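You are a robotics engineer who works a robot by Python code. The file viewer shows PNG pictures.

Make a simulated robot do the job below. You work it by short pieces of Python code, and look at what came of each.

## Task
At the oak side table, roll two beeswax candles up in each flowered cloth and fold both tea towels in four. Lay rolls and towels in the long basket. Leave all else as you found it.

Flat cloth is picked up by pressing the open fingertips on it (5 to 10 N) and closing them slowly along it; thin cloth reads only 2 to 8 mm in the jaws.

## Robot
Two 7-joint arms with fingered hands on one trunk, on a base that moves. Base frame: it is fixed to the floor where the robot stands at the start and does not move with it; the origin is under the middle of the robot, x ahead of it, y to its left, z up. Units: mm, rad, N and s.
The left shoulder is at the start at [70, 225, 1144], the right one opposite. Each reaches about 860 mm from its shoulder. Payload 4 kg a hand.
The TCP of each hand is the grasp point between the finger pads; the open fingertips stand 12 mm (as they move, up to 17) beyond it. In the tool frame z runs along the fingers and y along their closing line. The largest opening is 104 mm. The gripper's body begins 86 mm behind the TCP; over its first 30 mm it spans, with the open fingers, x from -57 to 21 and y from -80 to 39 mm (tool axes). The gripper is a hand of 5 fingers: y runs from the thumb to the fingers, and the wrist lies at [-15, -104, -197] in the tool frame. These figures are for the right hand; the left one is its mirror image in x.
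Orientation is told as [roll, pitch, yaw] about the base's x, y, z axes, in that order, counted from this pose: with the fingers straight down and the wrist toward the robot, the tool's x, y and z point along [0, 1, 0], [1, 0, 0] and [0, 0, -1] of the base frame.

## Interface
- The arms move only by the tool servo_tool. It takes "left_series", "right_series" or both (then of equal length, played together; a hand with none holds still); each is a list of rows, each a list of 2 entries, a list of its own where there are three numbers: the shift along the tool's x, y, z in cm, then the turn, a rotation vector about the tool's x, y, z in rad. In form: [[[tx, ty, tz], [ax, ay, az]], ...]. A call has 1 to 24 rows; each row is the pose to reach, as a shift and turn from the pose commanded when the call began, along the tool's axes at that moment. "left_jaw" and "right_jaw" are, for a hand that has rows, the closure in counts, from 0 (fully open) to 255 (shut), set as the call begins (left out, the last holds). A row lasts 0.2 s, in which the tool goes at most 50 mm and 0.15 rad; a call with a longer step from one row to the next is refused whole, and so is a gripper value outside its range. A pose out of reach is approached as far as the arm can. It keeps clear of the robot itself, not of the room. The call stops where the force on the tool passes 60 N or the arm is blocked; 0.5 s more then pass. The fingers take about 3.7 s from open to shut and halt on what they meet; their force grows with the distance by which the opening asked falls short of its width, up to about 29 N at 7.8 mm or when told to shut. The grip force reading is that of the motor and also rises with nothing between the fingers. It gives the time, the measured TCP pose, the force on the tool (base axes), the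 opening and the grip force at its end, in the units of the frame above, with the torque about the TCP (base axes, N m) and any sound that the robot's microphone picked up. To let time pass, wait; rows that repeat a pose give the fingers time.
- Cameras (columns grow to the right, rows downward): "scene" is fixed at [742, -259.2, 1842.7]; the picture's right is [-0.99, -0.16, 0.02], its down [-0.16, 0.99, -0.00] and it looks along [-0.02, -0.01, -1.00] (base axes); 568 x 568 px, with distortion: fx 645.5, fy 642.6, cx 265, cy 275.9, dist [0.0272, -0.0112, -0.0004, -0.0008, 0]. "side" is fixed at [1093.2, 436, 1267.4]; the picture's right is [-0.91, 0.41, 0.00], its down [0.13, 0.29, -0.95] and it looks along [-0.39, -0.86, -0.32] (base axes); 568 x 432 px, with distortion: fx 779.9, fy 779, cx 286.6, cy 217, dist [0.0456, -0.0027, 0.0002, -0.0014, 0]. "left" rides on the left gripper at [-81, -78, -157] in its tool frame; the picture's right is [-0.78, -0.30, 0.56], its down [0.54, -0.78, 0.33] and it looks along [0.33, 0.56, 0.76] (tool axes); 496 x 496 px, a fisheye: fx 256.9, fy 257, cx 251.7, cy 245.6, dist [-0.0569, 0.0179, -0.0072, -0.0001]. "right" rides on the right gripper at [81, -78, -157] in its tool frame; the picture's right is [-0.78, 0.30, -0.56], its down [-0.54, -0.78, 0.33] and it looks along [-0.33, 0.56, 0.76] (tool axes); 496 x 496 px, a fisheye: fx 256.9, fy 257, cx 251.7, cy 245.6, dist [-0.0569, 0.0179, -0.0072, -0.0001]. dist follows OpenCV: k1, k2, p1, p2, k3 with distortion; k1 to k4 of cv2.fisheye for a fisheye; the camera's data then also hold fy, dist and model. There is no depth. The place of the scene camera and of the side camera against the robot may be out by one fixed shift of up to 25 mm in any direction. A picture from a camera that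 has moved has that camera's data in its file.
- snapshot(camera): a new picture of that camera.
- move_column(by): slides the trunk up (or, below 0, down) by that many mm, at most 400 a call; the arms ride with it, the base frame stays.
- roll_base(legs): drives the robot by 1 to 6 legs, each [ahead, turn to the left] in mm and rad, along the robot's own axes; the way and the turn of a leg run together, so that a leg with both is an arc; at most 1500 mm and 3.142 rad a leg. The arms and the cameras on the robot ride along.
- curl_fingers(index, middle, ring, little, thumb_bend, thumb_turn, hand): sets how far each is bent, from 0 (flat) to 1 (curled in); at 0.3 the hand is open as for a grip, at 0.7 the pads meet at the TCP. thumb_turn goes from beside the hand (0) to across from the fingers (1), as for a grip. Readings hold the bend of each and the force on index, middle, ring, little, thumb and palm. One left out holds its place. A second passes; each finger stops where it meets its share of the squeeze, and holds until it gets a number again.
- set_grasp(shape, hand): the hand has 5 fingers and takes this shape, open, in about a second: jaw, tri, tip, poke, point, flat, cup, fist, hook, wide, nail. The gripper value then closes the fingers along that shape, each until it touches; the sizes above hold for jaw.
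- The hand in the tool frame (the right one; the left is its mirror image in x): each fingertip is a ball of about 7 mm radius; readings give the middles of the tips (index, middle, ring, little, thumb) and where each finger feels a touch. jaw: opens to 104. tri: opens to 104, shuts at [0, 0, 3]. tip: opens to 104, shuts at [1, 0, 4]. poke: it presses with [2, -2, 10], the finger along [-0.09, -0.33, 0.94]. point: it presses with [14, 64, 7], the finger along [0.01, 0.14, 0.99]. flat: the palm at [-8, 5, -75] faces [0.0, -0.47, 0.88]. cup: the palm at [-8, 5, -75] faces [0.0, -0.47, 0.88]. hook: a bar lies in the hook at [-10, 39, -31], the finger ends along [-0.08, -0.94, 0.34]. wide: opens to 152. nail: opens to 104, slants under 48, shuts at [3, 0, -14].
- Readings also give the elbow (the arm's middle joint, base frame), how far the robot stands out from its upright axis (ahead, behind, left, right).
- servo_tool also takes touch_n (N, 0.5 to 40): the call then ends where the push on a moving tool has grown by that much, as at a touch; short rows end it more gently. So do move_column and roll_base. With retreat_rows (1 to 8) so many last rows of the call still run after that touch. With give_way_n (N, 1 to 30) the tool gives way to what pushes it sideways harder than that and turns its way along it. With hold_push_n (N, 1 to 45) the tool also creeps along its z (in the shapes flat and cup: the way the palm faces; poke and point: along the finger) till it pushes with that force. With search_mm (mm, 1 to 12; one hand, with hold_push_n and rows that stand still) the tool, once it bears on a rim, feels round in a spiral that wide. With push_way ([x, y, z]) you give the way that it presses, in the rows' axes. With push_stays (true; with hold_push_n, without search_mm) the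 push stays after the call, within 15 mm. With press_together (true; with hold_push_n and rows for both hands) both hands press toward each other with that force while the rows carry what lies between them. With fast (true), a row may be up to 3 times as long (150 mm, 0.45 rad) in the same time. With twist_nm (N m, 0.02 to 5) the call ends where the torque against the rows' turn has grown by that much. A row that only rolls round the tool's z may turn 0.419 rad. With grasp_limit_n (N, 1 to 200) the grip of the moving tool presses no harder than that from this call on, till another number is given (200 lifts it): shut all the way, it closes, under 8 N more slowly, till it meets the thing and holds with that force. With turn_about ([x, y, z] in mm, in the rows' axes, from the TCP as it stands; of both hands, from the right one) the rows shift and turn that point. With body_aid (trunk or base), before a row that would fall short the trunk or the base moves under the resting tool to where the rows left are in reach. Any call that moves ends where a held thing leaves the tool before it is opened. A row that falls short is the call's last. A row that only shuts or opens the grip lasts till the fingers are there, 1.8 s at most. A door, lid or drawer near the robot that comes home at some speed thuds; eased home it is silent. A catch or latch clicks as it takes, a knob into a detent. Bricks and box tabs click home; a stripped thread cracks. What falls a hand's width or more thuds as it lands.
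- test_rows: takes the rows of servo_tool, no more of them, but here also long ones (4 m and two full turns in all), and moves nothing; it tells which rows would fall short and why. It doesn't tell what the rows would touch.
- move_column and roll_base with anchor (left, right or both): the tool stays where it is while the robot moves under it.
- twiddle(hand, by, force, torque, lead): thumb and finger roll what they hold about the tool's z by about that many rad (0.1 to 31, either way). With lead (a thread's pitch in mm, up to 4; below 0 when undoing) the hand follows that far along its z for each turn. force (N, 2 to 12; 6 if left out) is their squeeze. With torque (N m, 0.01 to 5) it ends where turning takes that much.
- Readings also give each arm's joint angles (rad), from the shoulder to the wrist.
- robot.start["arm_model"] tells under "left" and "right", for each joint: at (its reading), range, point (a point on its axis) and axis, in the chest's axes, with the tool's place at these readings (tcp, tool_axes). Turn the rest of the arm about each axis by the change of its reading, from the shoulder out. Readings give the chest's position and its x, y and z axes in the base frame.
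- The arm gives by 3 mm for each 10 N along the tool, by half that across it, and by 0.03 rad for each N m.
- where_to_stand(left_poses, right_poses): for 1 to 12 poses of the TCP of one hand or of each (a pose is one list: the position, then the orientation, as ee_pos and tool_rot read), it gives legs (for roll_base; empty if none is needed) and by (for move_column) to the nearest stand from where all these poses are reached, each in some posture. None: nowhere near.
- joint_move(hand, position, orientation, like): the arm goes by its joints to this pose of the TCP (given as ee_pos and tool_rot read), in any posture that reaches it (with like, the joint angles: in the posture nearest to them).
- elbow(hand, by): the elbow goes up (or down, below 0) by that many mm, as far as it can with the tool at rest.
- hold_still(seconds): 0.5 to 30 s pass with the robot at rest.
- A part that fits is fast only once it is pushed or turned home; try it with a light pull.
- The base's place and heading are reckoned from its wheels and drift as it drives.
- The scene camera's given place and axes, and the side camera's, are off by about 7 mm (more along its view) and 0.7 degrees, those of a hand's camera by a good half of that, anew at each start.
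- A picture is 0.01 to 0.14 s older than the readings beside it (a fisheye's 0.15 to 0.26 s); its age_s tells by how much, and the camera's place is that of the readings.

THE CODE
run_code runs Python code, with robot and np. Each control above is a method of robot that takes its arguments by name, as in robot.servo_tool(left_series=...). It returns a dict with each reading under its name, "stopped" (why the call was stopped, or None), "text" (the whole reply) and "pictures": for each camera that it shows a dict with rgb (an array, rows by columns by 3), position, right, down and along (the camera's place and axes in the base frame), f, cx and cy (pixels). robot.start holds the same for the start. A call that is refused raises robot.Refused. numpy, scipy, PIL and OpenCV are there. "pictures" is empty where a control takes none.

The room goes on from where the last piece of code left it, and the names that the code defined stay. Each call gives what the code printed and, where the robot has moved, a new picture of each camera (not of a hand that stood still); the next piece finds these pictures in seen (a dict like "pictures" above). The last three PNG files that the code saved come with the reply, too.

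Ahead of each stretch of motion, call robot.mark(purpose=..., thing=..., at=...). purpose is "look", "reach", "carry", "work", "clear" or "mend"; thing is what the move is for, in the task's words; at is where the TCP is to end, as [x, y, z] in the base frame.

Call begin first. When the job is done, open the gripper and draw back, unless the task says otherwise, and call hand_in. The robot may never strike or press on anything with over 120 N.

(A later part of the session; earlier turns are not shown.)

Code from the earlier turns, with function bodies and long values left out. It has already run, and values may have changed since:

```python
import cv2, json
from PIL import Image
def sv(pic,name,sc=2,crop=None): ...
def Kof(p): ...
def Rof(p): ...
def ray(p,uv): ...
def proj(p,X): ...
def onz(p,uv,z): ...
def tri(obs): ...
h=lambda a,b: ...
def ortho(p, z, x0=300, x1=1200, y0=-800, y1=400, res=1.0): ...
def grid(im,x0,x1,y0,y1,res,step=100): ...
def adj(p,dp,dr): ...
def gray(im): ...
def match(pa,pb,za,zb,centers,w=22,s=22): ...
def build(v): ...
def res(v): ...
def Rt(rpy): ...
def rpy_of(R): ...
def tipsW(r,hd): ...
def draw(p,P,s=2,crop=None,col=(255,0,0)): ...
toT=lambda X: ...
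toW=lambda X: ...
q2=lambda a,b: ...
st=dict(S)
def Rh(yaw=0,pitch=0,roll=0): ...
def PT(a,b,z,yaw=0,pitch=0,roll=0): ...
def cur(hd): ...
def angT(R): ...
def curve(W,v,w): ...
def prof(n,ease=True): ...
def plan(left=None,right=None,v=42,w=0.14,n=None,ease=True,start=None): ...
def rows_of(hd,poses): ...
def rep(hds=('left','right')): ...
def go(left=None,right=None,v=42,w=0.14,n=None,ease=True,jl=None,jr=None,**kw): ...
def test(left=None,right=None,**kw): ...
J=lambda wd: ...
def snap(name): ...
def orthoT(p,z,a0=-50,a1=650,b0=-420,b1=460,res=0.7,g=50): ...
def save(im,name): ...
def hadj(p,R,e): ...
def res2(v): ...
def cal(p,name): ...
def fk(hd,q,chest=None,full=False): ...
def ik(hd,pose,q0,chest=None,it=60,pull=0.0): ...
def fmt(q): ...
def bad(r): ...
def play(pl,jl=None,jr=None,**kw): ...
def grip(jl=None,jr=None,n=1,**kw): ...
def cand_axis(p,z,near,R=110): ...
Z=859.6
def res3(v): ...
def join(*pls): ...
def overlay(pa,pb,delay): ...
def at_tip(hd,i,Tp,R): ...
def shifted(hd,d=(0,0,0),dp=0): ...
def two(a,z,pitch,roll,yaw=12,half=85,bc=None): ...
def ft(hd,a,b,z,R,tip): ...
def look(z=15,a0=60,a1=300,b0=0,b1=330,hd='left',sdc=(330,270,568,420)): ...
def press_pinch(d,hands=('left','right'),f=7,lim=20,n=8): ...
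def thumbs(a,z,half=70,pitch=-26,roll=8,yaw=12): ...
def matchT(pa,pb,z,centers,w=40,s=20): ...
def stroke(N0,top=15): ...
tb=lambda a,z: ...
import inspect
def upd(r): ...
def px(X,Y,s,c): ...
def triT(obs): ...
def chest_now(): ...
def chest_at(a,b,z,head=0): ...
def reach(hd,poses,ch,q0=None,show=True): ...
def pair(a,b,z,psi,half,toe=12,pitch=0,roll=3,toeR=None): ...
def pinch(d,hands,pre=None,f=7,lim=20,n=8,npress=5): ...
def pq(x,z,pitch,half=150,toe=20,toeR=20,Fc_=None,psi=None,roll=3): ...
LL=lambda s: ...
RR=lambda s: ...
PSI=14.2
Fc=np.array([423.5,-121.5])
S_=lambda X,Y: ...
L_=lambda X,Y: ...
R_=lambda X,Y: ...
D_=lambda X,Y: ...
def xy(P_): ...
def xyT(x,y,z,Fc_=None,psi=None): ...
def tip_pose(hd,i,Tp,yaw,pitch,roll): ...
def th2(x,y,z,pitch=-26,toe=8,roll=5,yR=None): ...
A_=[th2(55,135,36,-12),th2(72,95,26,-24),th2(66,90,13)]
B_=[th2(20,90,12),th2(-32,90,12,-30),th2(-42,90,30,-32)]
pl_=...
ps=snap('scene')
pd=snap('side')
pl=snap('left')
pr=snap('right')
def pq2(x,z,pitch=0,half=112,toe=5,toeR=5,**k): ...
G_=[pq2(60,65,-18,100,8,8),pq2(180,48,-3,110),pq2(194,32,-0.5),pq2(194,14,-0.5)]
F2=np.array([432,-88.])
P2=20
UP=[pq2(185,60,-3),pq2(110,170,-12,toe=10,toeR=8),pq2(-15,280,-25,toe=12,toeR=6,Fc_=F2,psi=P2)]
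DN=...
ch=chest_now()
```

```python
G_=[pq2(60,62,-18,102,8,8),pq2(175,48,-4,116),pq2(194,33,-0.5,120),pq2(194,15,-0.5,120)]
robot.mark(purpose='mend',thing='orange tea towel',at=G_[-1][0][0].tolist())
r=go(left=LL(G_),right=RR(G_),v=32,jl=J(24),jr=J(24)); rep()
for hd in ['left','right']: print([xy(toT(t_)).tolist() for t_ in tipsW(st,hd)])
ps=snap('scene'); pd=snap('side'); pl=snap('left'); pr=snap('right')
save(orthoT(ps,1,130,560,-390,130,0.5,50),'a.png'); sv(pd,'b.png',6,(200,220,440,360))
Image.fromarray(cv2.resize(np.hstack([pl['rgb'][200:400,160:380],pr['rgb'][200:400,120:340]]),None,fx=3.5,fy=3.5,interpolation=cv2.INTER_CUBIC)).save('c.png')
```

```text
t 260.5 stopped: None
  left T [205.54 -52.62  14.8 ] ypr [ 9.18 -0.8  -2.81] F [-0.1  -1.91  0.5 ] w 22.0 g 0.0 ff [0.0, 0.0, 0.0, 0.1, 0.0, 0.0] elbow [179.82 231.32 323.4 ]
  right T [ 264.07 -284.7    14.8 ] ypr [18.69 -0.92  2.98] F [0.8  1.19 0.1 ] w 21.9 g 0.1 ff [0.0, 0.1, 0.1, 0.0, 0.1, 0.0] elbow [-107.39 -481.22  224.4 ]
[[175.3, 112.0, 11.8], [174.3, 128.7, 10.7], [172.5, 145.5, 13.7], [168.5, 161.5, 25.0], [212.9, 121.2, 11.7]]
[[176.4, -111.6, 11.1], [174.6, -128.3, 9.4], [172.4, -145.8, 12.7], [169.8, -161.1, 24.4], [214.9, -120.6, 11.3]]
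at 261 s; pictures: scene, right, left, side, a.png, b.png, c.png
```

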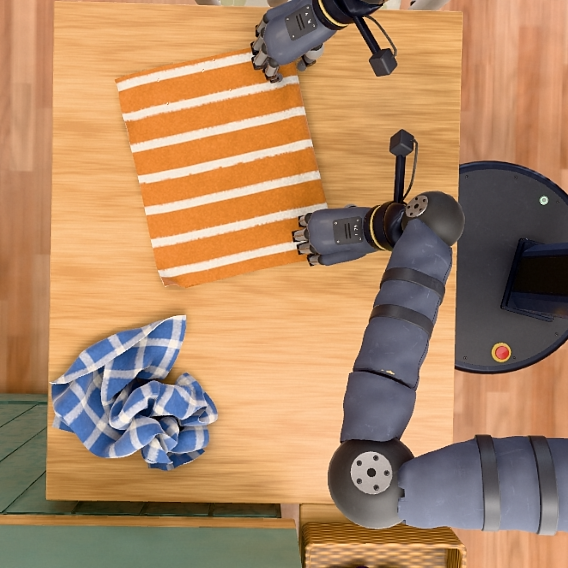

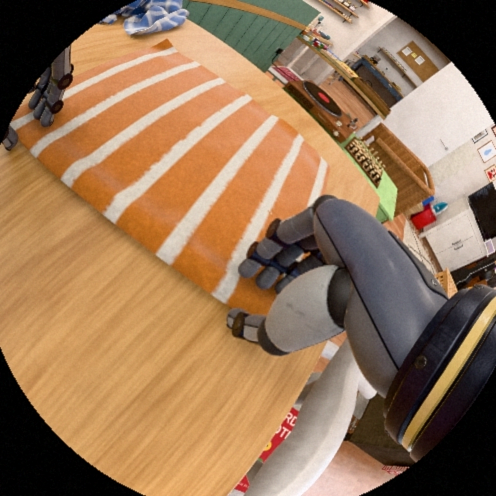

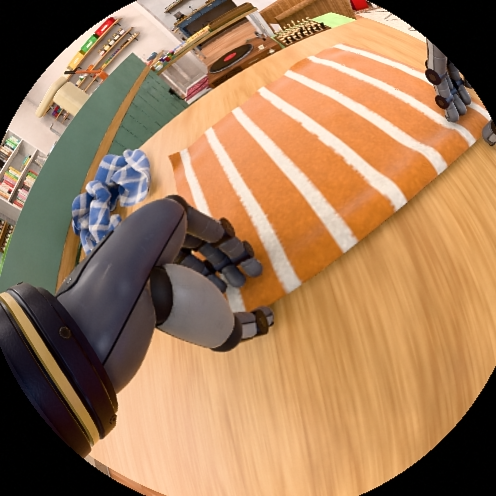

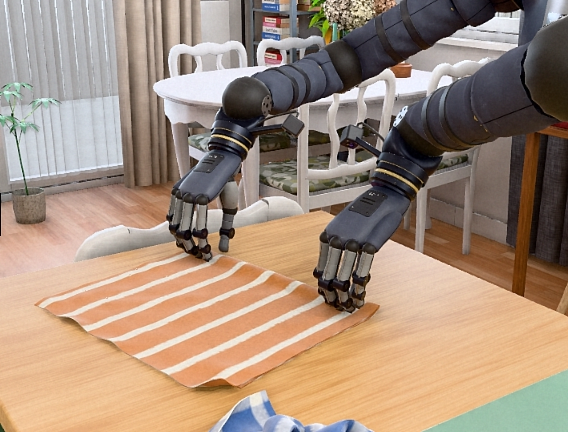

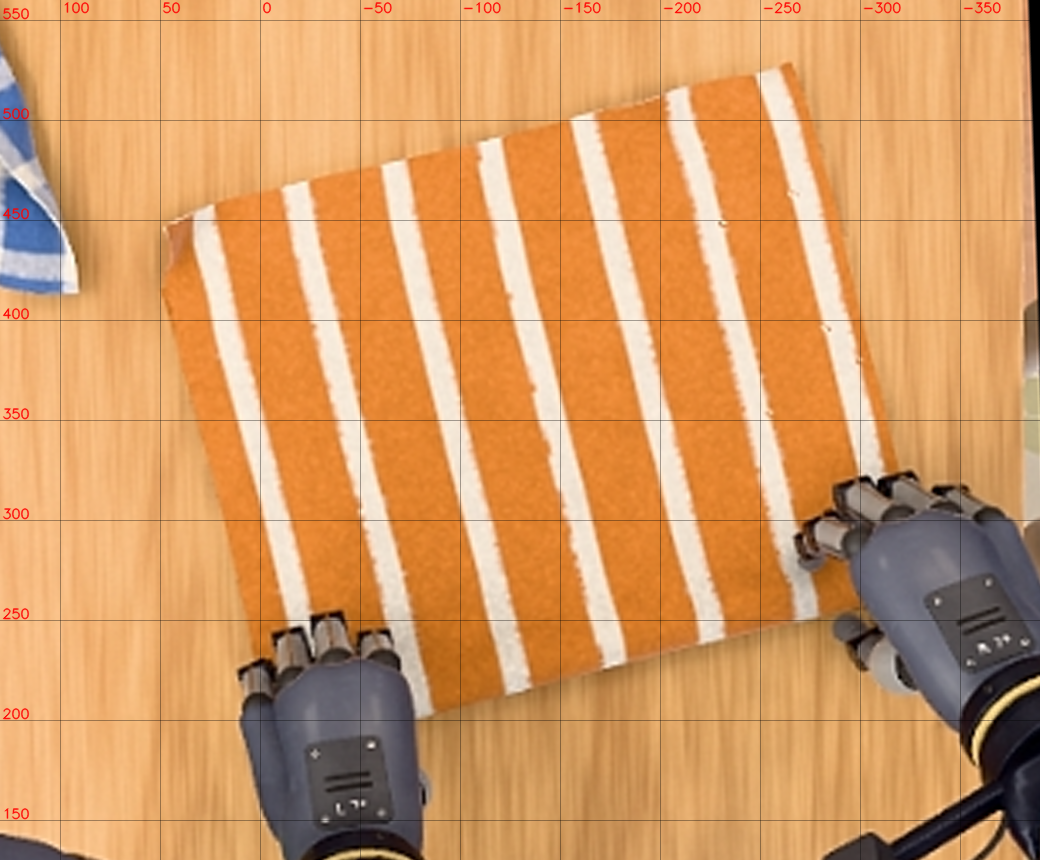

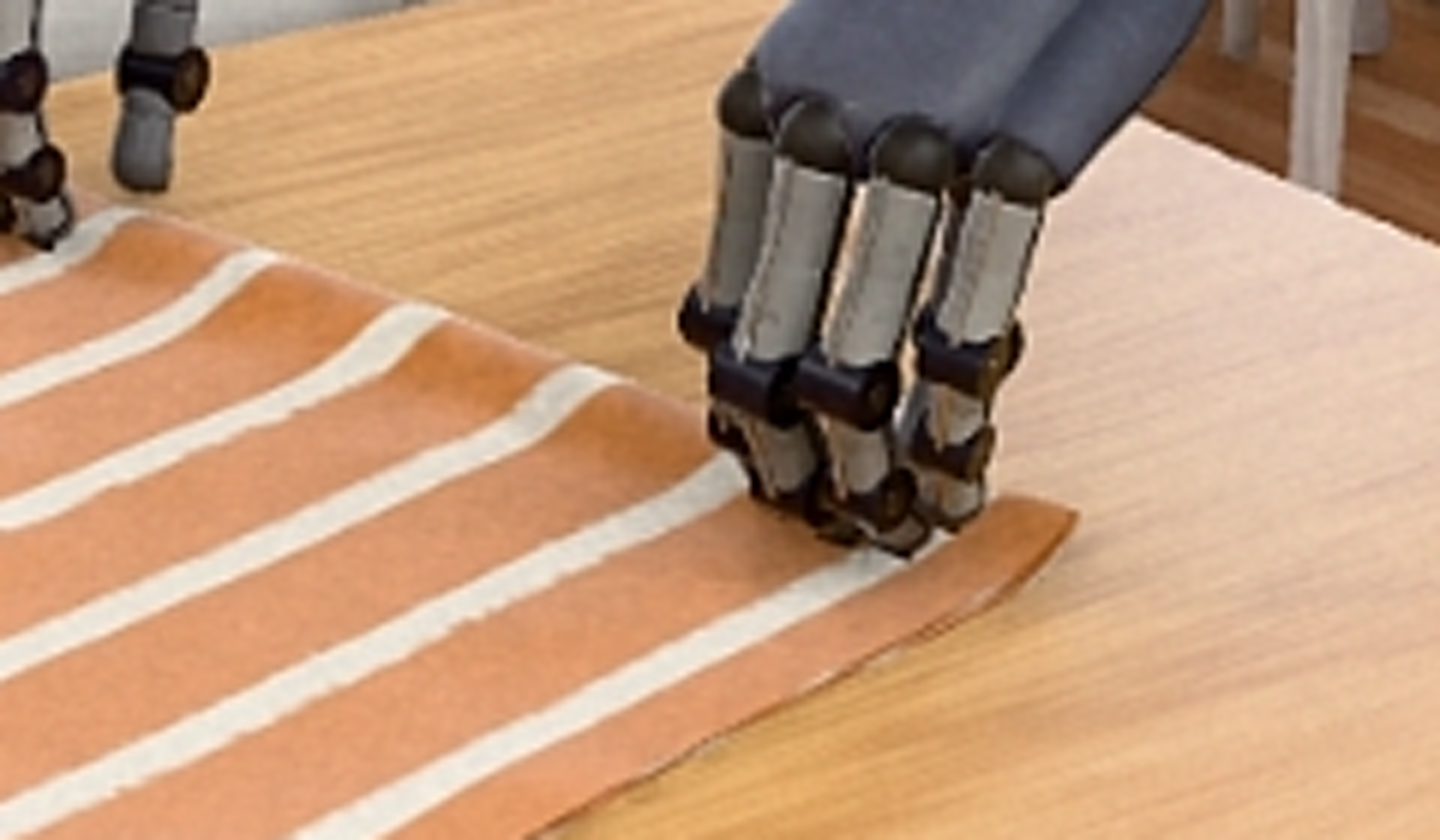

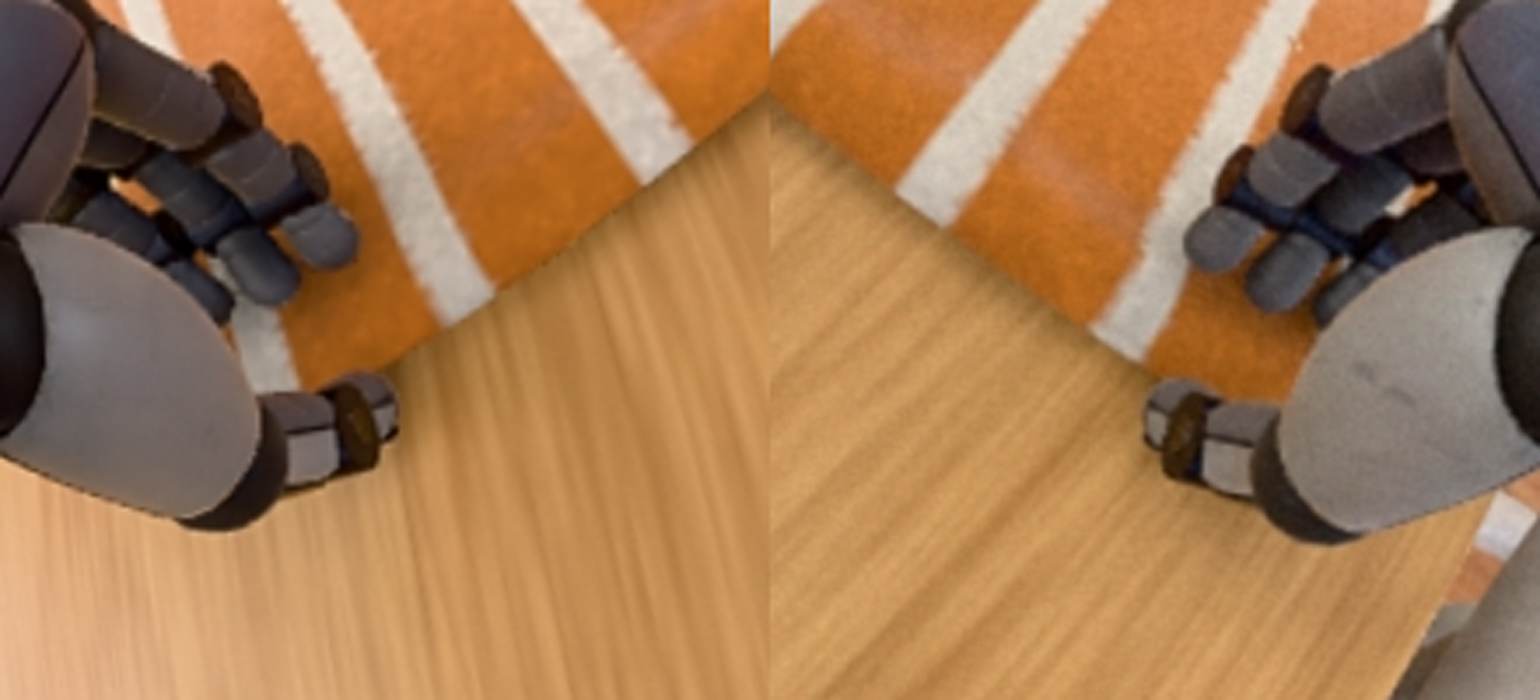

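```python
s_=pq2(194,13.2,-0.5,120)
pl_=plan(left=[s_[0]],right=[s_[1]],n=1,ease=False); pl_={k:v*7 for k,v in pl_.items()}
r=play(pl_,jl=255,jr=255,grasp_limit_n=20); rep()
pd0=snap('side')
if not bad(r):
    s_=[pq2(190,35,-2,120),pq2(170,75,-6,120)]
    r=go(left=LL(s_),right=RR(s_),v=16); rep()
ps=snap('scene'); pd=snap('side'); pl=snap('left'); pr=snap('right')
sv(pd0,'a.png',6,(200,220,440,360)); sv(pd,'b.png',4,(20,160,440,400))
Image.fromarray(cv2.resize(np.hstack([pl['rgb'][200:400,160:380],pr['rgb'][200:400,120:340]]),None,fx=3.5,fy=3.5,interpolation=cv2.INTER_CUBIC)).save('c.png')
```

```text
t 262.6 stopped: None
  left T [206.64 -52.69  13.8 ] ypr [ 9.18 -0.17 -3.21] F [-0.28 -1.78  2.3 ] w 0.0 g 19.8 ff [0.1, 0.0, 0.0, 0.1, 0.1, 0.0] elbow [180.4  234.27 322.4 ]
  right T [ 264.81 -284.51   13.1 ] ypr [19.2  -0.29  3.21] F [2.05 1.39 0.9 ] w 0.0 g 19.3 ff [0.0, 0.0, 0.0, 0.0, 0.0, 0.0] elbow [-105.25 -480.55  224.4 ]
t 264.5 stopped: None
  left T [229.01 -47.06  74.9 ] ypr [ 9.18 -6.07 -2.92] F [-1.   -1.16  0.5 ] w 0.0 g 3.5 ff [0.1, 0.0, 0.0, 0.0, 0.0, 0.1] elbow [185.29 239.56 359.4 ]
  right T [ 288.55 -279.81   75.4 ] ypr [19.32 -5.9   2.81] F [-2.8   1.46 -1.4 ] w 0.0 g 2.9 ff [0.0, 0.0, 0.0, 0.0, 0.0, 0.0] elbow [ -96.01 -486.08  242.4 ]
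at 265 s; pictures: scene, right, left, side, a.png, b.png, c.png
```

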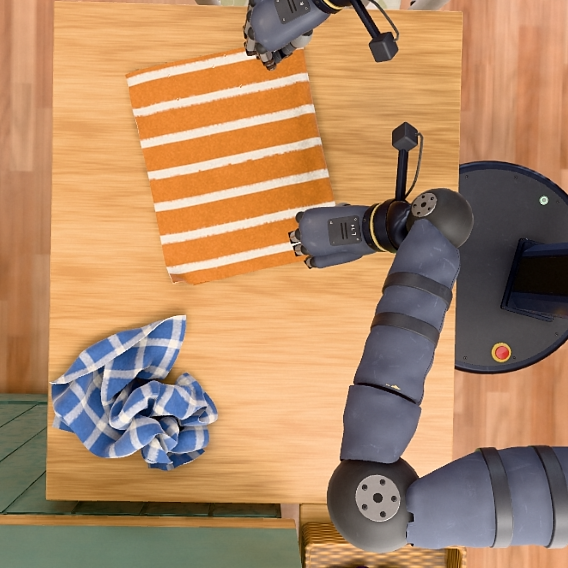

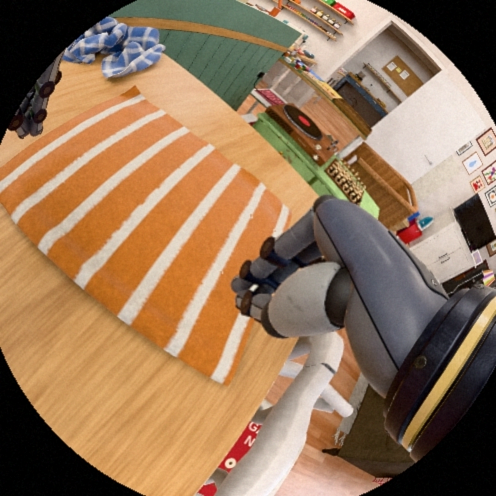

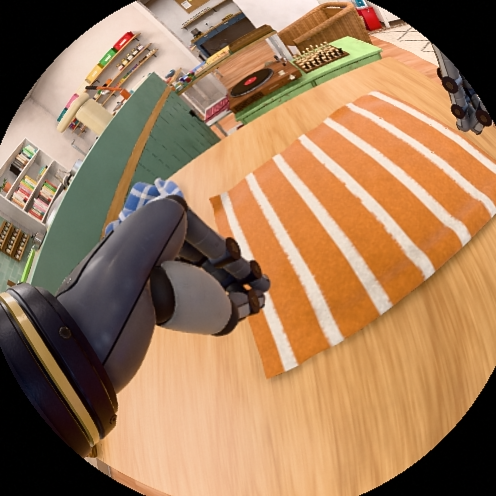

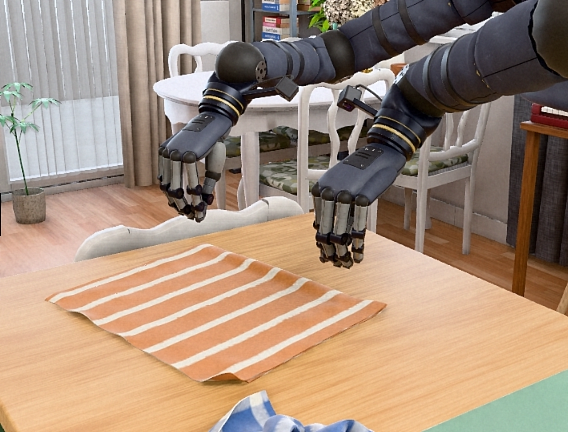

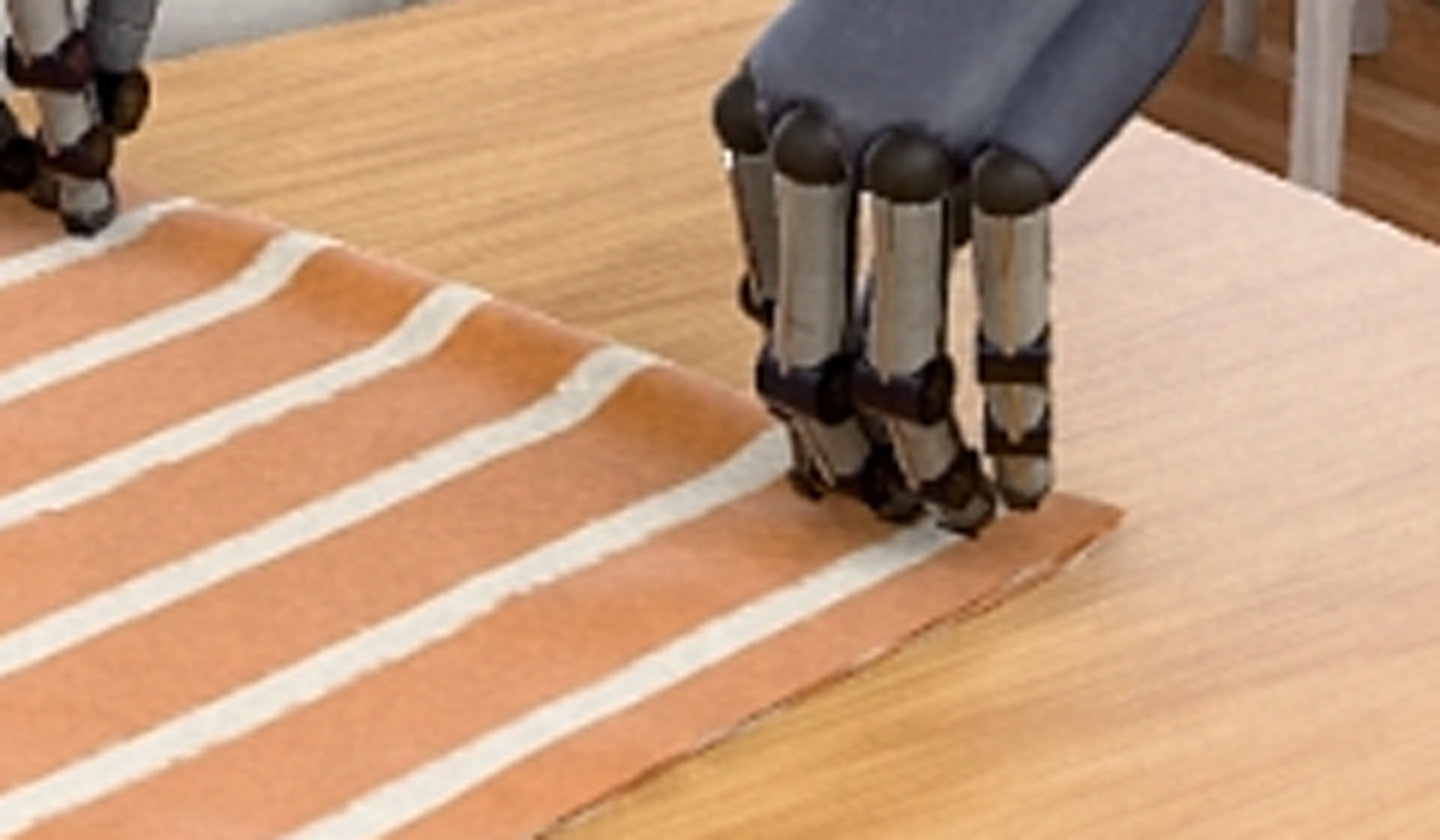

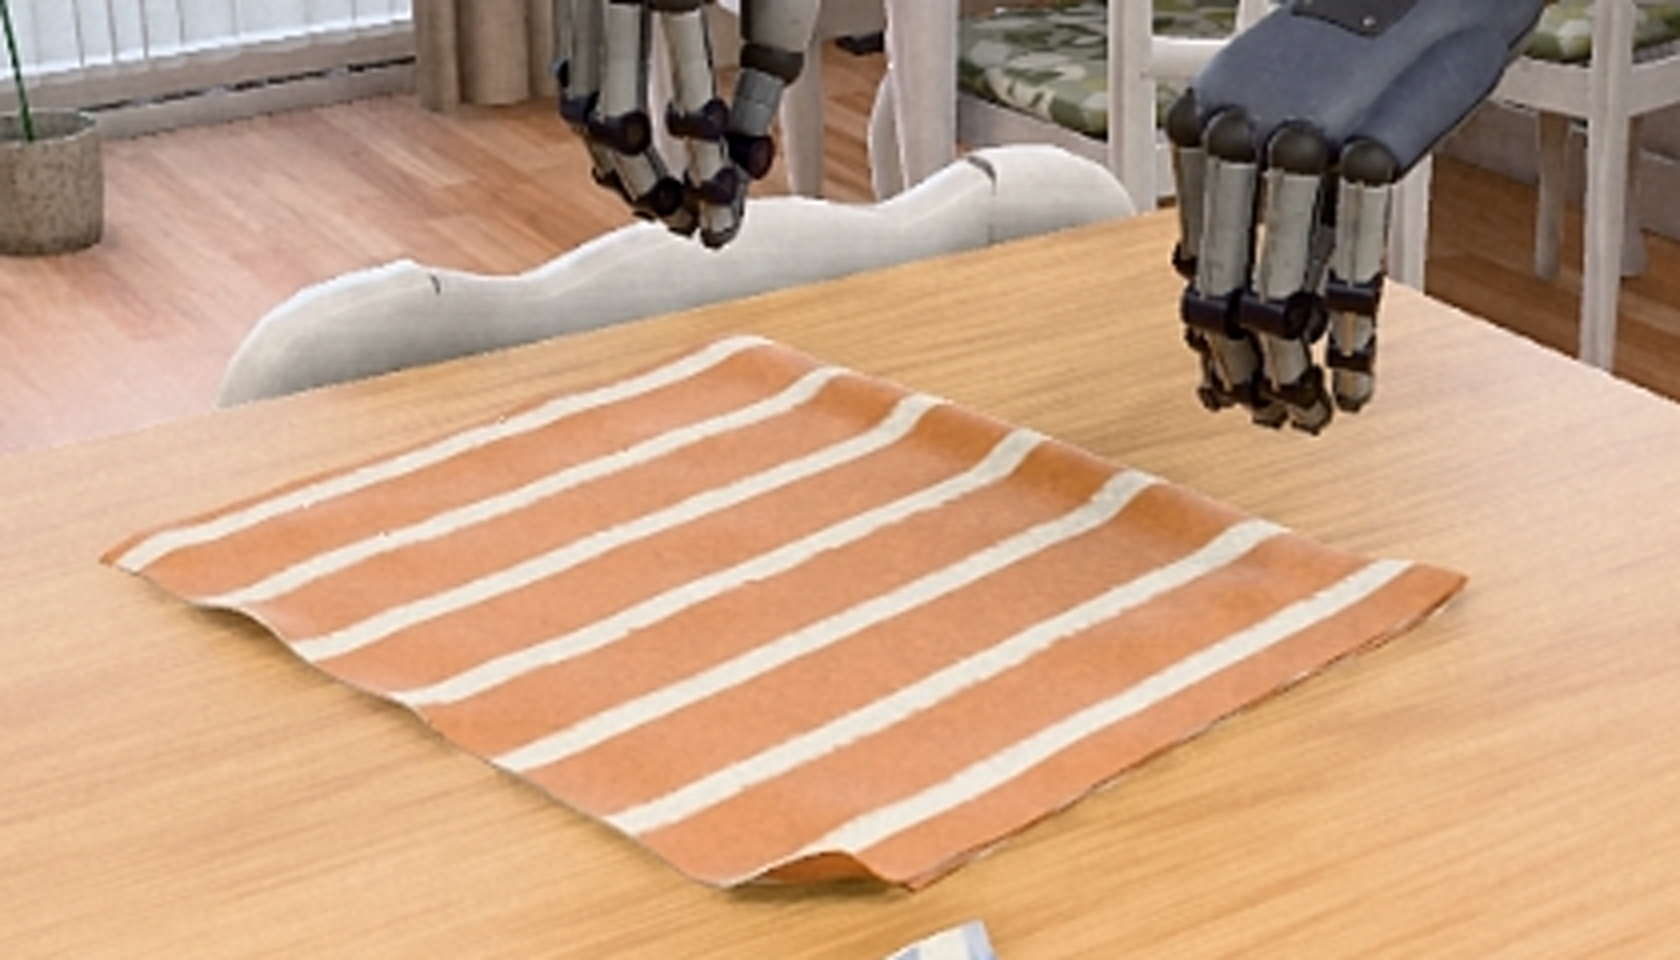

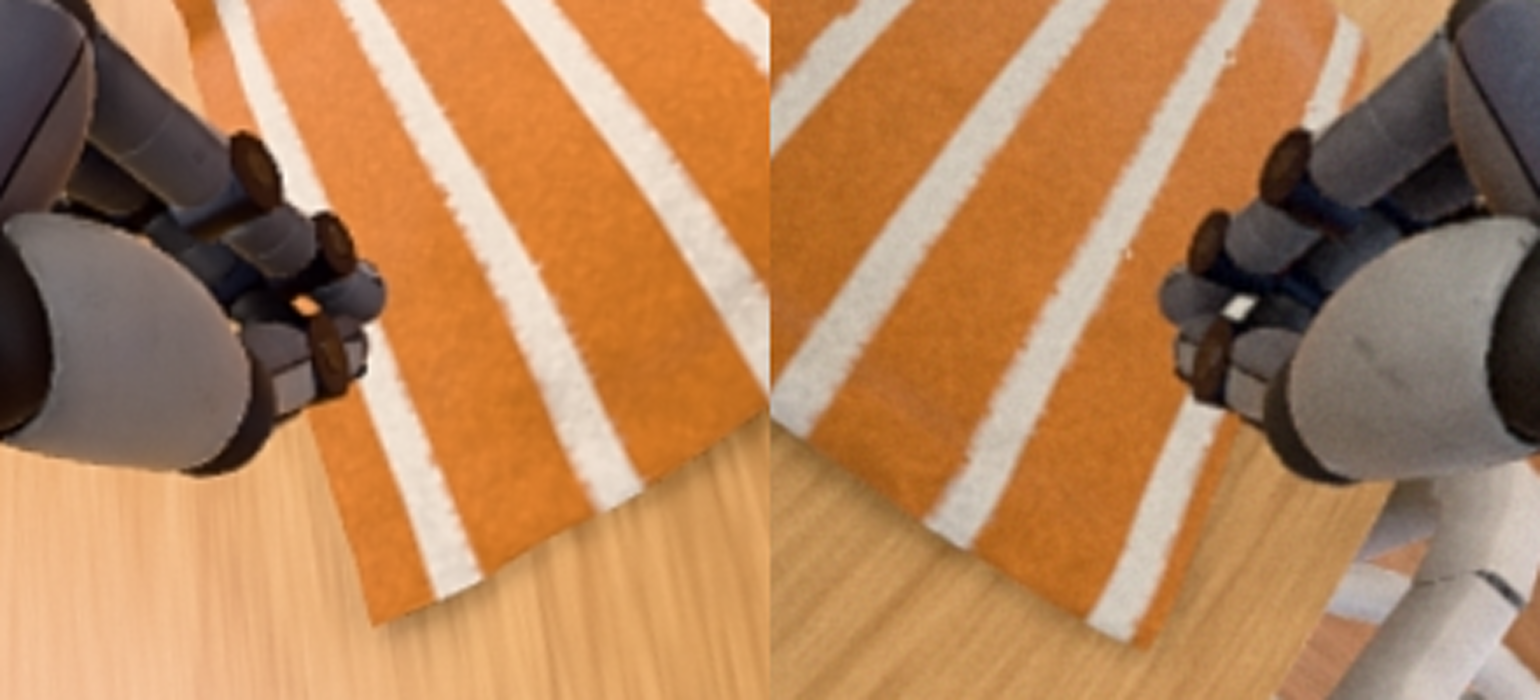

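```python
save(orthoT(ps,2,130,560,-390,130,0.4,20),'a.png')
for nm,uv,z_ in [('lower corner',(912,890),1),('top s1',(720,886),1),('fold L',(1467,578),9),('fold R',(752,335),10),('top R',(100,562),1)]:
    P_=toT(onz(pd,px(*uv,4,(20,160)),Z+z_)); print(nm,np.round(P_,1),xy(P_))
for nm,uv in [('fold R',(228,384)),]:
    P_=toT(onz(pr,uv,Z+9)); print(nm,np.round(P_,1),xy(P_))
P_=toT(onz(pl,(267,379),Z+9)); print('fold L',np.round(P_,1),xy(P_))
```

```text
lower corner [402.7  42.8   1. ] [-20.1 164.4   1. ]
top s1 [442.5  13.8   1. ] [-51.6 126.5   1. ]
fold L [173.4 -10.3   9. ] [215.2 169.1   9. ]
fold R [ 256.5 -319.4   10. ] [ 210.4 -150.9   10. ]
top R [ 512.9 -272.6    1. ] [ -49.6 -168.4    1. ]
fold R [ 247.2 -337.2    9. ] [ 223.8 -165.8    9. ]
fold L [170.2 -13.3   9. ] [219.  167.1   9. ]
at 265 s; pictures: a.png
```

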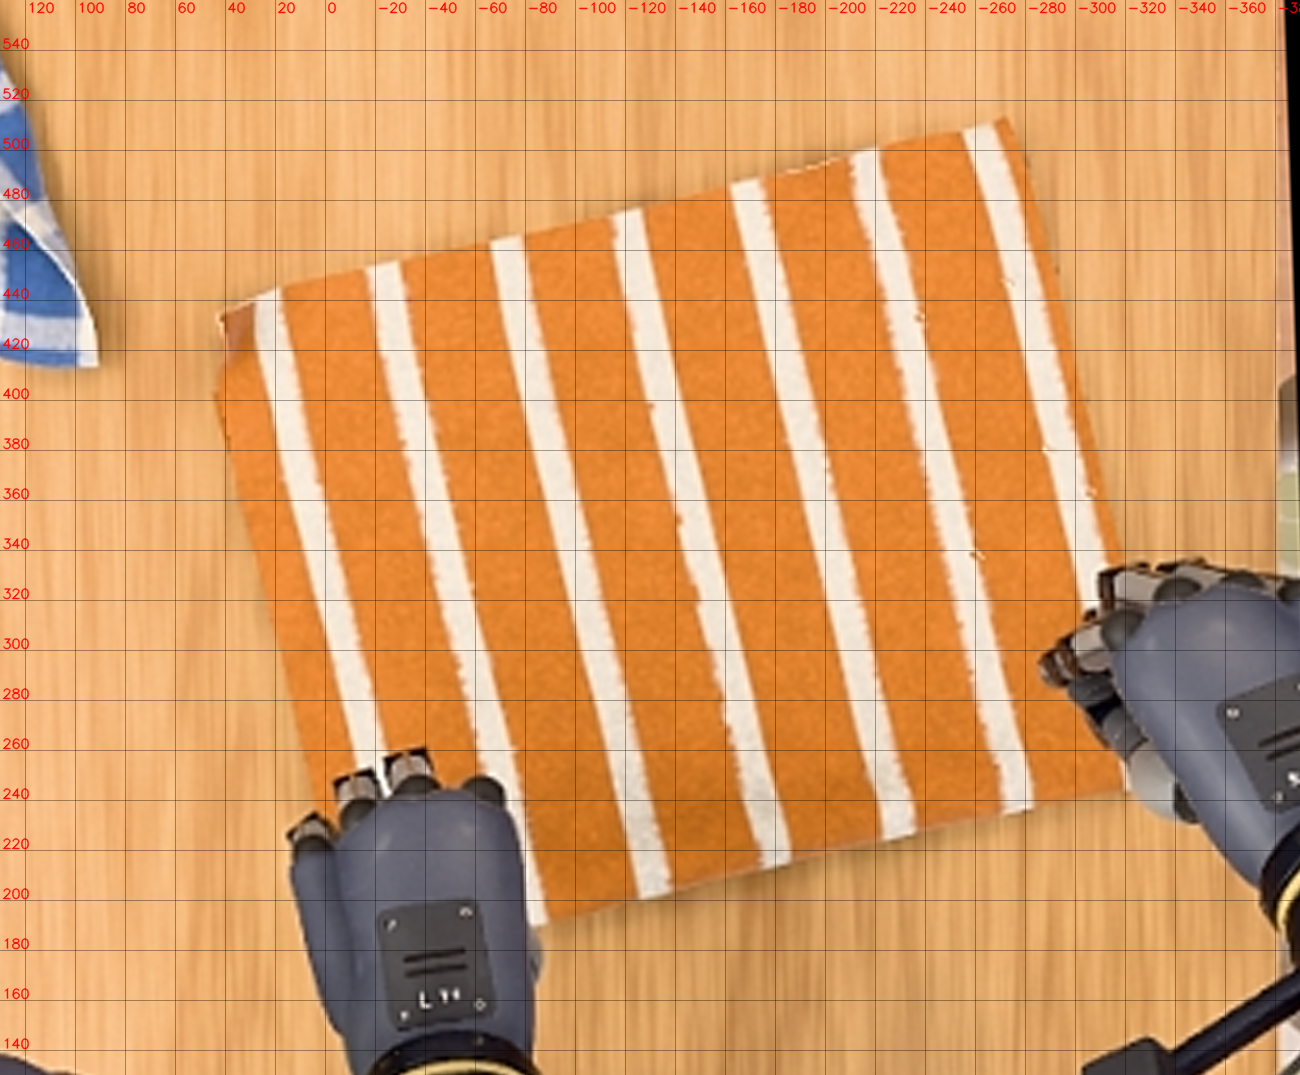

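```python
PL=xyT(5,-1,0); PR=xyT(188,-1,0); print(PL,PR)
def LP(z,pitch=-0.5,yaw=-80,d=(0,0)): return PT(PL[0]+d[0],PL[1]+d[1],z,yaw,pitch,-3)
def RP(z,pitch=-0.5,yaw=-52,d=(0,0)): return PT(PR[0]+d[0],PR[1]+d[1],z,yaw,pitch,3)
ch=chest_now()
WL_=[PT(320,-50,80,-30,-5,-3),LP(50,-2,-75),LP(16)]; WR_=[PT(262,-235,72,-15,-4,3),RP(50,-2,-48),RP(16)]
upL=[LP(120,-10),LP(220,-22),LP(390,-35)]; upR=[RP(120,-10),RP(220,-22),RP(390,-35)]
qL=reach('left',WL_+upL,ch); qR=reach('right',WR_+upR,ch)
for hdg in (42,47):
    print('heading',hdg)
    ch2=chest_at(-265,1,390,hdg)
    B_=[pair(205,590,215,0,91.5,-12,-38,3,30),pair(125,590,125,0,91.5,-5,-25,3,28),pair(45,590,56,0,91.5,0,-12,3,26)]
    reach('left',LL(B_),ch2,qL); reach('right',RR(B_),ch2,qR)
```

```text
[ 418.9 -123.7    0. ] [ 241.49 -168.59    0.  ]
left [320. -50.  80.] [ 1.65  0.62 -2.07  1.82  0.71 -0.77  1.44] 0.0 0.0 elbow [172. 306. 403.]
left [ 419. -124.   50.] [ 1.61  0.08 -2.55  0.72  0.07  0.67  1.92] 0.2 0.001 elbow [182. 137. 387.]
left [ 419. -124.   16.] [ 1.46  0.01 -2.54  0.45  0.05  0.83  1.84] 0.1 0.0 elbow [172. 114. 337.]
left [ 419. -124.  120.] [ 1.72  0.2  -2.44  0.85  0.11  0.71  1.78] 0.0 0.0 elbow [186. 174. 424.]
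left [ 419. -124.  220.] [ 1.85  0.35 -2.31  1.02  0.18  0.69  1.7 ] 0.0 0.0 elbow [180. 225. 463.]
left [ 419. -124.  390.] [ 2.04  0.44 -2.21  1.05  0.25  0.77  1.77] 0.0 0.0 elbow [158. 257. 517.]
right [ 262. -235.   72.] [ 0.83  0.56 -1.05  1.87  0.39 -1.41  1.09] 0.0 0.0 elbow [ -76. -443.  203.]
right [ 241. -169.   50.] [ 0.78  0.21 -1.1   1.73  0.09 -1.9   1.58] 0.1 0.0 elbow [ -35. -341.  164.]
right [ 241. -169.   16.] [ 0.73  0.19 -1.1   1.65  0.07 -1.86  1.65] 0.0 0.0 elbow [ -43. -332.  153.]
right [ 241. -169.  120.] [ 1.22  0.25 -1.49  1.8   0.48 -1.99  2.  ] 7.4 0.033 elbow [  31. -368.  281.]
right [ 241. -169.  220.] [ 1.75  0.15 -1.83  1.87  0.9  -1.99  2.29] 0.2 0.001 elbow [  56. -343.  445.]
right [ 241. -169.  390.] [ 2.21  0.09 -1.86  1.84  1.13 -1.99  2.17] 0.2 0.001 elbow [   7. -310.  583.]
heading 42
left [205. 681. 215.] [ 1.6   0.6  -1.96  0.97  0.35  0.22  1.44] 0.0 0.0 elbow [-267.  531.  390.]
left [125. 681. 125.] [ 1.63  0.65 -2.24  0.99  0.29  0.43  1.53] 0.0 0.0 elbow [-287.  537.  395.]
left [ 45. 682.  56.] [ 1.65  0.67 -2.44  0.99  0.2   0.55  1.59] 0.0 0.0 elbow [-297.  539.  396.]
right [205. 498. 215.] [ 1.82 -0.08 -2.18  1.42  0.58 -1.35  2.13] 0.2 0.0 elbow [146. 127. 461.]
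right [125. 498. 125.] [ 1.67 -0.21 -2.13  1.32  0.72 -1.38  2.12] 0.0 0.0 elbow [116. 158. 410.]
right [ 45. 498.  56.] [ 1.51 -0.34 -2.07  1.16  0.85 -1.37  2.08] 0.0 0.0 elbow [ 78. 178. 362.]
heading 47
left [205. 681. 215.] [ 1.59  0.42 -1.99  0.82  0.35  0.29  1.48] 0.0 0.0 elbow [-257.  512.  387.]
left [125. 681. 125.] [ 1.6   0.49 -2.23  0.84  0.29  0.49  1.57] 0.0 0.0 elbow [-280.  520.  385.]
left [ 45. 682.  56.] [ 1.6   0.52 -2.42  0.86  0.19  0.61  1.63] 0.0 0.0 elbow [-294.  524.  384.]
right [205. 498. 215.] [ 1.84  0.03 -2.2   1.51  0.57 -1.4   2.17] 0.2 0.0 elbow [161. 139. 468.]
right [125. 498. 125.] [ 1.68 -0.11 -2.14  1.42  0.72 -1.43  2.17] 0.0 0.0 elbow [131. 172. 416.]
right [ 45. 498.  56.] [ 1.53 -0.23 -2.08  1.26  0.85 -1.41  2.14] 0.0 0.0 elbow [ 95. 194. 369.]
at 265 s; pictures: none, as the robot has not moved
```

```python
def hand_pts(hd,P_):
    s=1 if hd=='right' else -1
    loc=np.array([[81*s,-78,-157],[40*s,-85,-150],[-15*s,-104,-197],[-15*s,-60,-130],[-15*s,-10,-90],[-15*s,25,-60],[-20*s,25,-15],[0,-30,-50]],float)
    rad_=np.array([26,10,52,45,40,35,30,20.])
    return P_[0]+loc@P_[1].T, rad_
def clear(pl_):
    n=max(len(v) for v in pl_.values()); out=[]
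    for i in range(n):
        A,ra=hand_pts('left',pl_['left'][min(i,len(pl_['left'])-1)] if 'left' in pl_ else cur('left'))
        B,rb=hand_pts('right',pl_['right'][min(i,len(pl_['right'])-1)] if 'right' in pl_ else cur('right'))
        out.append(np.min(np.linalg.norm(A[:,None]-B[None],axis=2)-ra[:,None]-rb[None]))
    return np.round(out).astype(int).tolist()
def tst(pl_):
    kw={hd+'_series':rows_of(hd,v) for hd,v in pl_.items()}
    print(robot.test_rows(**kw)['text'].split('\n')[0])
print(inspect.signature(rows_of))
WL_=[PT(320,-55,80,-30,-5,-3),LP(48,-2,-72),LP(16,yaw=-76)]; WR_=[PT(262,-235,70,-15,-4,3),RP(48,-2,-47),RP(16,yaw=-50)]
pp=overlay(plan(left=WL_,v=40),plan(right=WR_,v=34),3)
print(len(pp['left']),clear(pp))
tst(pp)
```

```text
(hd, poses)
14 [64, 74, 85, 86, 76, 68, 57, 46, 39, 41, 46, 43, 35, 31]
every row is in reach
at 265 s; pictures: scene, side
```

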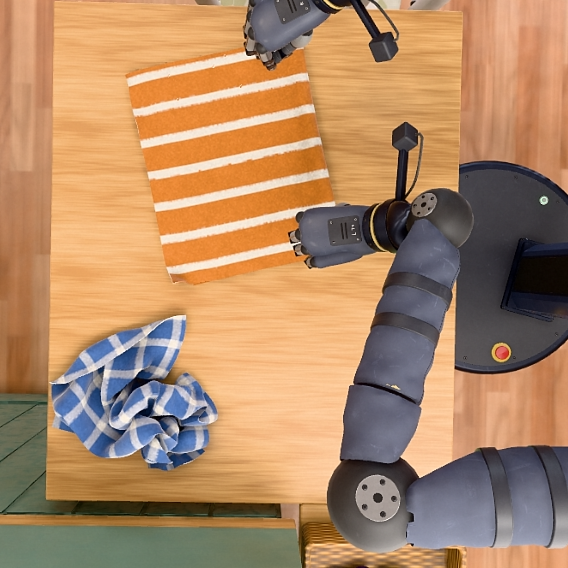

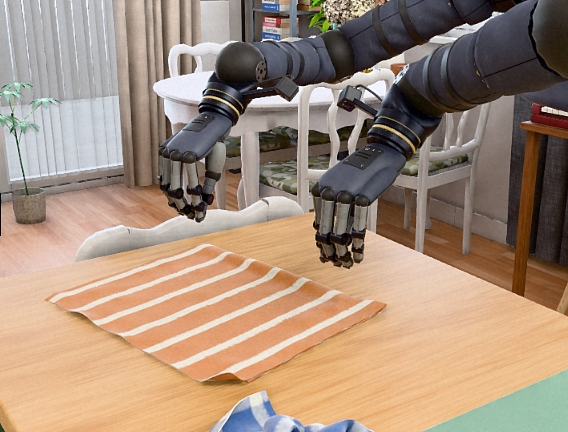

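```python
PL=xyT(3,-1,0); PR=xyT(183,-1,0)
WL_=[PT(320,-55,80,-30,-5,-3),LP(48,-2,-72),LP(17,yaw=-76)]; WR_=[PT(266,-235,70,-15,-4,3),RP(48,-2,-47),RP(17,yaw=-50)]
pp=overlay(plan(left=WL_,v=40),plan(right=WR_,v=34),3); print(clear(pp))
robot.mark(purpose='reach',thing='orange tea towel',at=WL_[-1][0].tolist())
r=play(pp,jl=J(44),jr=J(44)); rep()
for hd in ['left','right']: print([xy(toT(t_)).tolist() for t_ in tipsW(st,hd)], st[hd+'_joint angles'])
```

```text
[64, 74, 85, 86, 76, 68, 56, 44, 37, 38, 43, 40, 32, 28]
t 268.9 stopped: None
  left T [ 420.09 -123.14   16.5 ] ypr [-76.02  -0.4   -2.98] F [-0.22 -1.99 -0.5 ] w 42.6 g 0.0 ff [0.0, 0.0, 0.0, 0.1, 0.0, 0.1] elbow [171.38 152.67 298.4 ]
  right T [ 245.85 -167.03   16.3 ] ypr [-49.78  -0.69   3.21] F [-0.4   1.28 -0.3 ] w 42.4 g 0.0 ff [0.0, 0.0, 0.1, 0.1, 0.1, 0.0] elbow [ -41.4  -334.82  154.4 ]
[[10.2, -30.9, 13.4], [-7.1, -29.3, 12.3], [-23.8, -30.7, 15.0], [-38.8, -32.2, 26.9], [4.3, 29.6, 13.7]] [1.292, 0.147, -1.607, 0.546, 2.056, -0.862, -0.927]
[[164.6, -24.4, 13.2], [180.0, -31.5, 12.1], [194.7, -39.3, 13.1], [207.1, -48.2, 26.4], [197.1, 25.3, 12.5]] [0.742, 0.194, -1.108, 1.646, 0.077, -1.833, 1.623]
at 269 s; pictures: scene, right, left, side
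```

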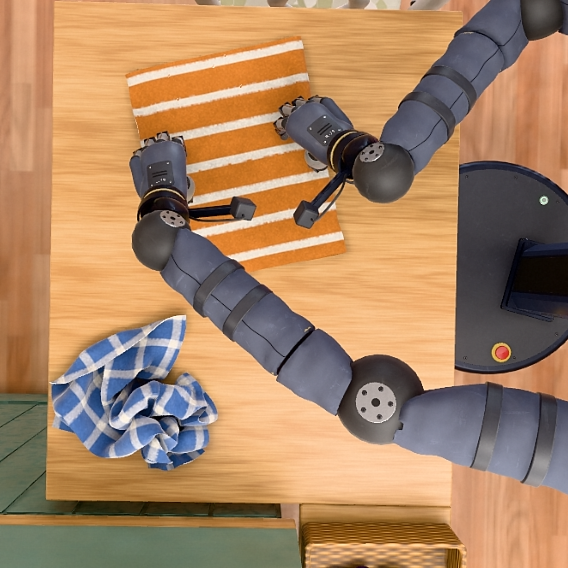

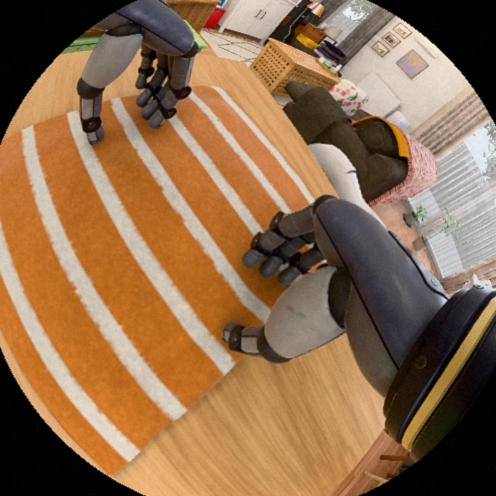

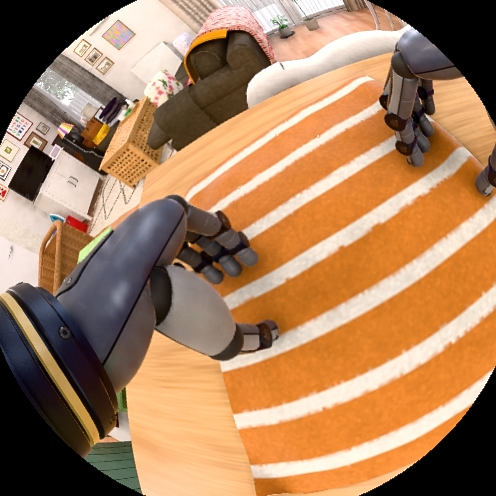

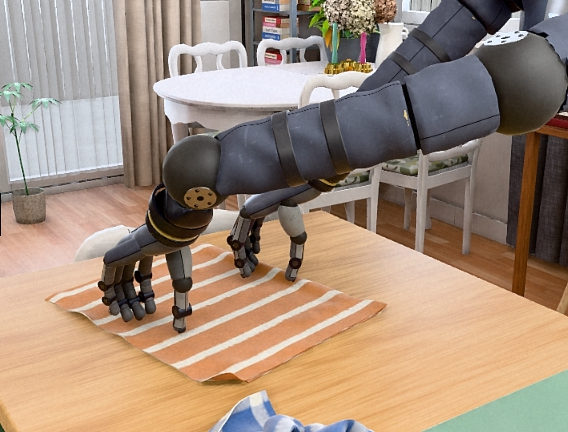

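```python
robot.mark(purpose='work',thing='orange tea towel',at=LP(70)[0].tolist())
r=pinch((0,0,0),['left','right'],n=7)
cen2=(PL[:2]+PR[:2])/2; H2=np.linalg.norm(PL[:2]-PR[:2])/2; print(cen2,H2)
if not bad(r):
    s_=[pair(cen2[0],cen2[1],45,-75.8,H2,0,-3,3,26),pair(cen2[0],cen2[1]+3,85,-73,H2,0,-6,3,27)]
    r=go(left=LL(s_),right=RR(s_),v=16); rep()
sv(snap('side'),'b.png',4,(20,160,440,400))
```

```text
t 270.4 stopped: None
  left T [ 420.15 -123.35   13.7 ] ypr [-76.02  -0.69  -2.69] F [ 0.81 -1.24  6.8 ] w 44.4 g 0.1 ff [0.0, 0.1, 0.0, 0.0, 0.0, 0.1] elbow [169.91 149.86 295.4 ]
  right T [ 246.03 -167.17   12.7 ] ypr [-49.78  -0.92   3.38] F [-0.25  0.95  7.3 ] w 44.8 g 0.0 ff [0.0, 0.1, 0.0, 0.0, 0.0, 0.0] elbow [ -43.22 -333.51  153.4 ]
t 274.3 stopped: None
  left T [ 419.71 -123.59   13.4 ] ypr [-76.02  -0.52  -2.81] F [ 1.22 -0.6   7.7 ] w 3.4 g 20.2 ff [0.0, 0.0, 0.0, 0.0, 0.0, 0.0] elbow [169.76 148.88 295.4 ]
  right T [ 246.62 -166.65   12.9 ] ypr [-49.89  -0.69   3.32] F [ 0.9  -0.04  7.  ] w 0.0 g 20.2 ff [0.0, 0.0, 0.1, 0.0, 0.0, 0.0] elbow [ -42.07 -332.68  153.4 ]
[ 333.59 -145.28] 90.0
t 276.0 stopped: None
  left T [ 420.71 -115.44   80.7 ] ypr [-73.21  -5.79  -2.98] F [-0.54 -0.83 -0.5 ] w 2.5 g 20.0 ff [0.0, 0.0, 0.1, 0.1, 0.0, 0.1] elbow [181.18 213.89 324.4 ]
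  right T [ 247.74 -169.16   81.4 ] ypr [-46.23  -5.9    2.69] F [ 1.36 -1.64 -2.6 ] w 0.0 g 19.7 ff [0.0, 0.0, 0.0, 0.1, 0.0, 0.0] elbow [ -24.26 -341.61  176.4 ]
at 276 s; pictures: scene, right, left, side, b.png
```

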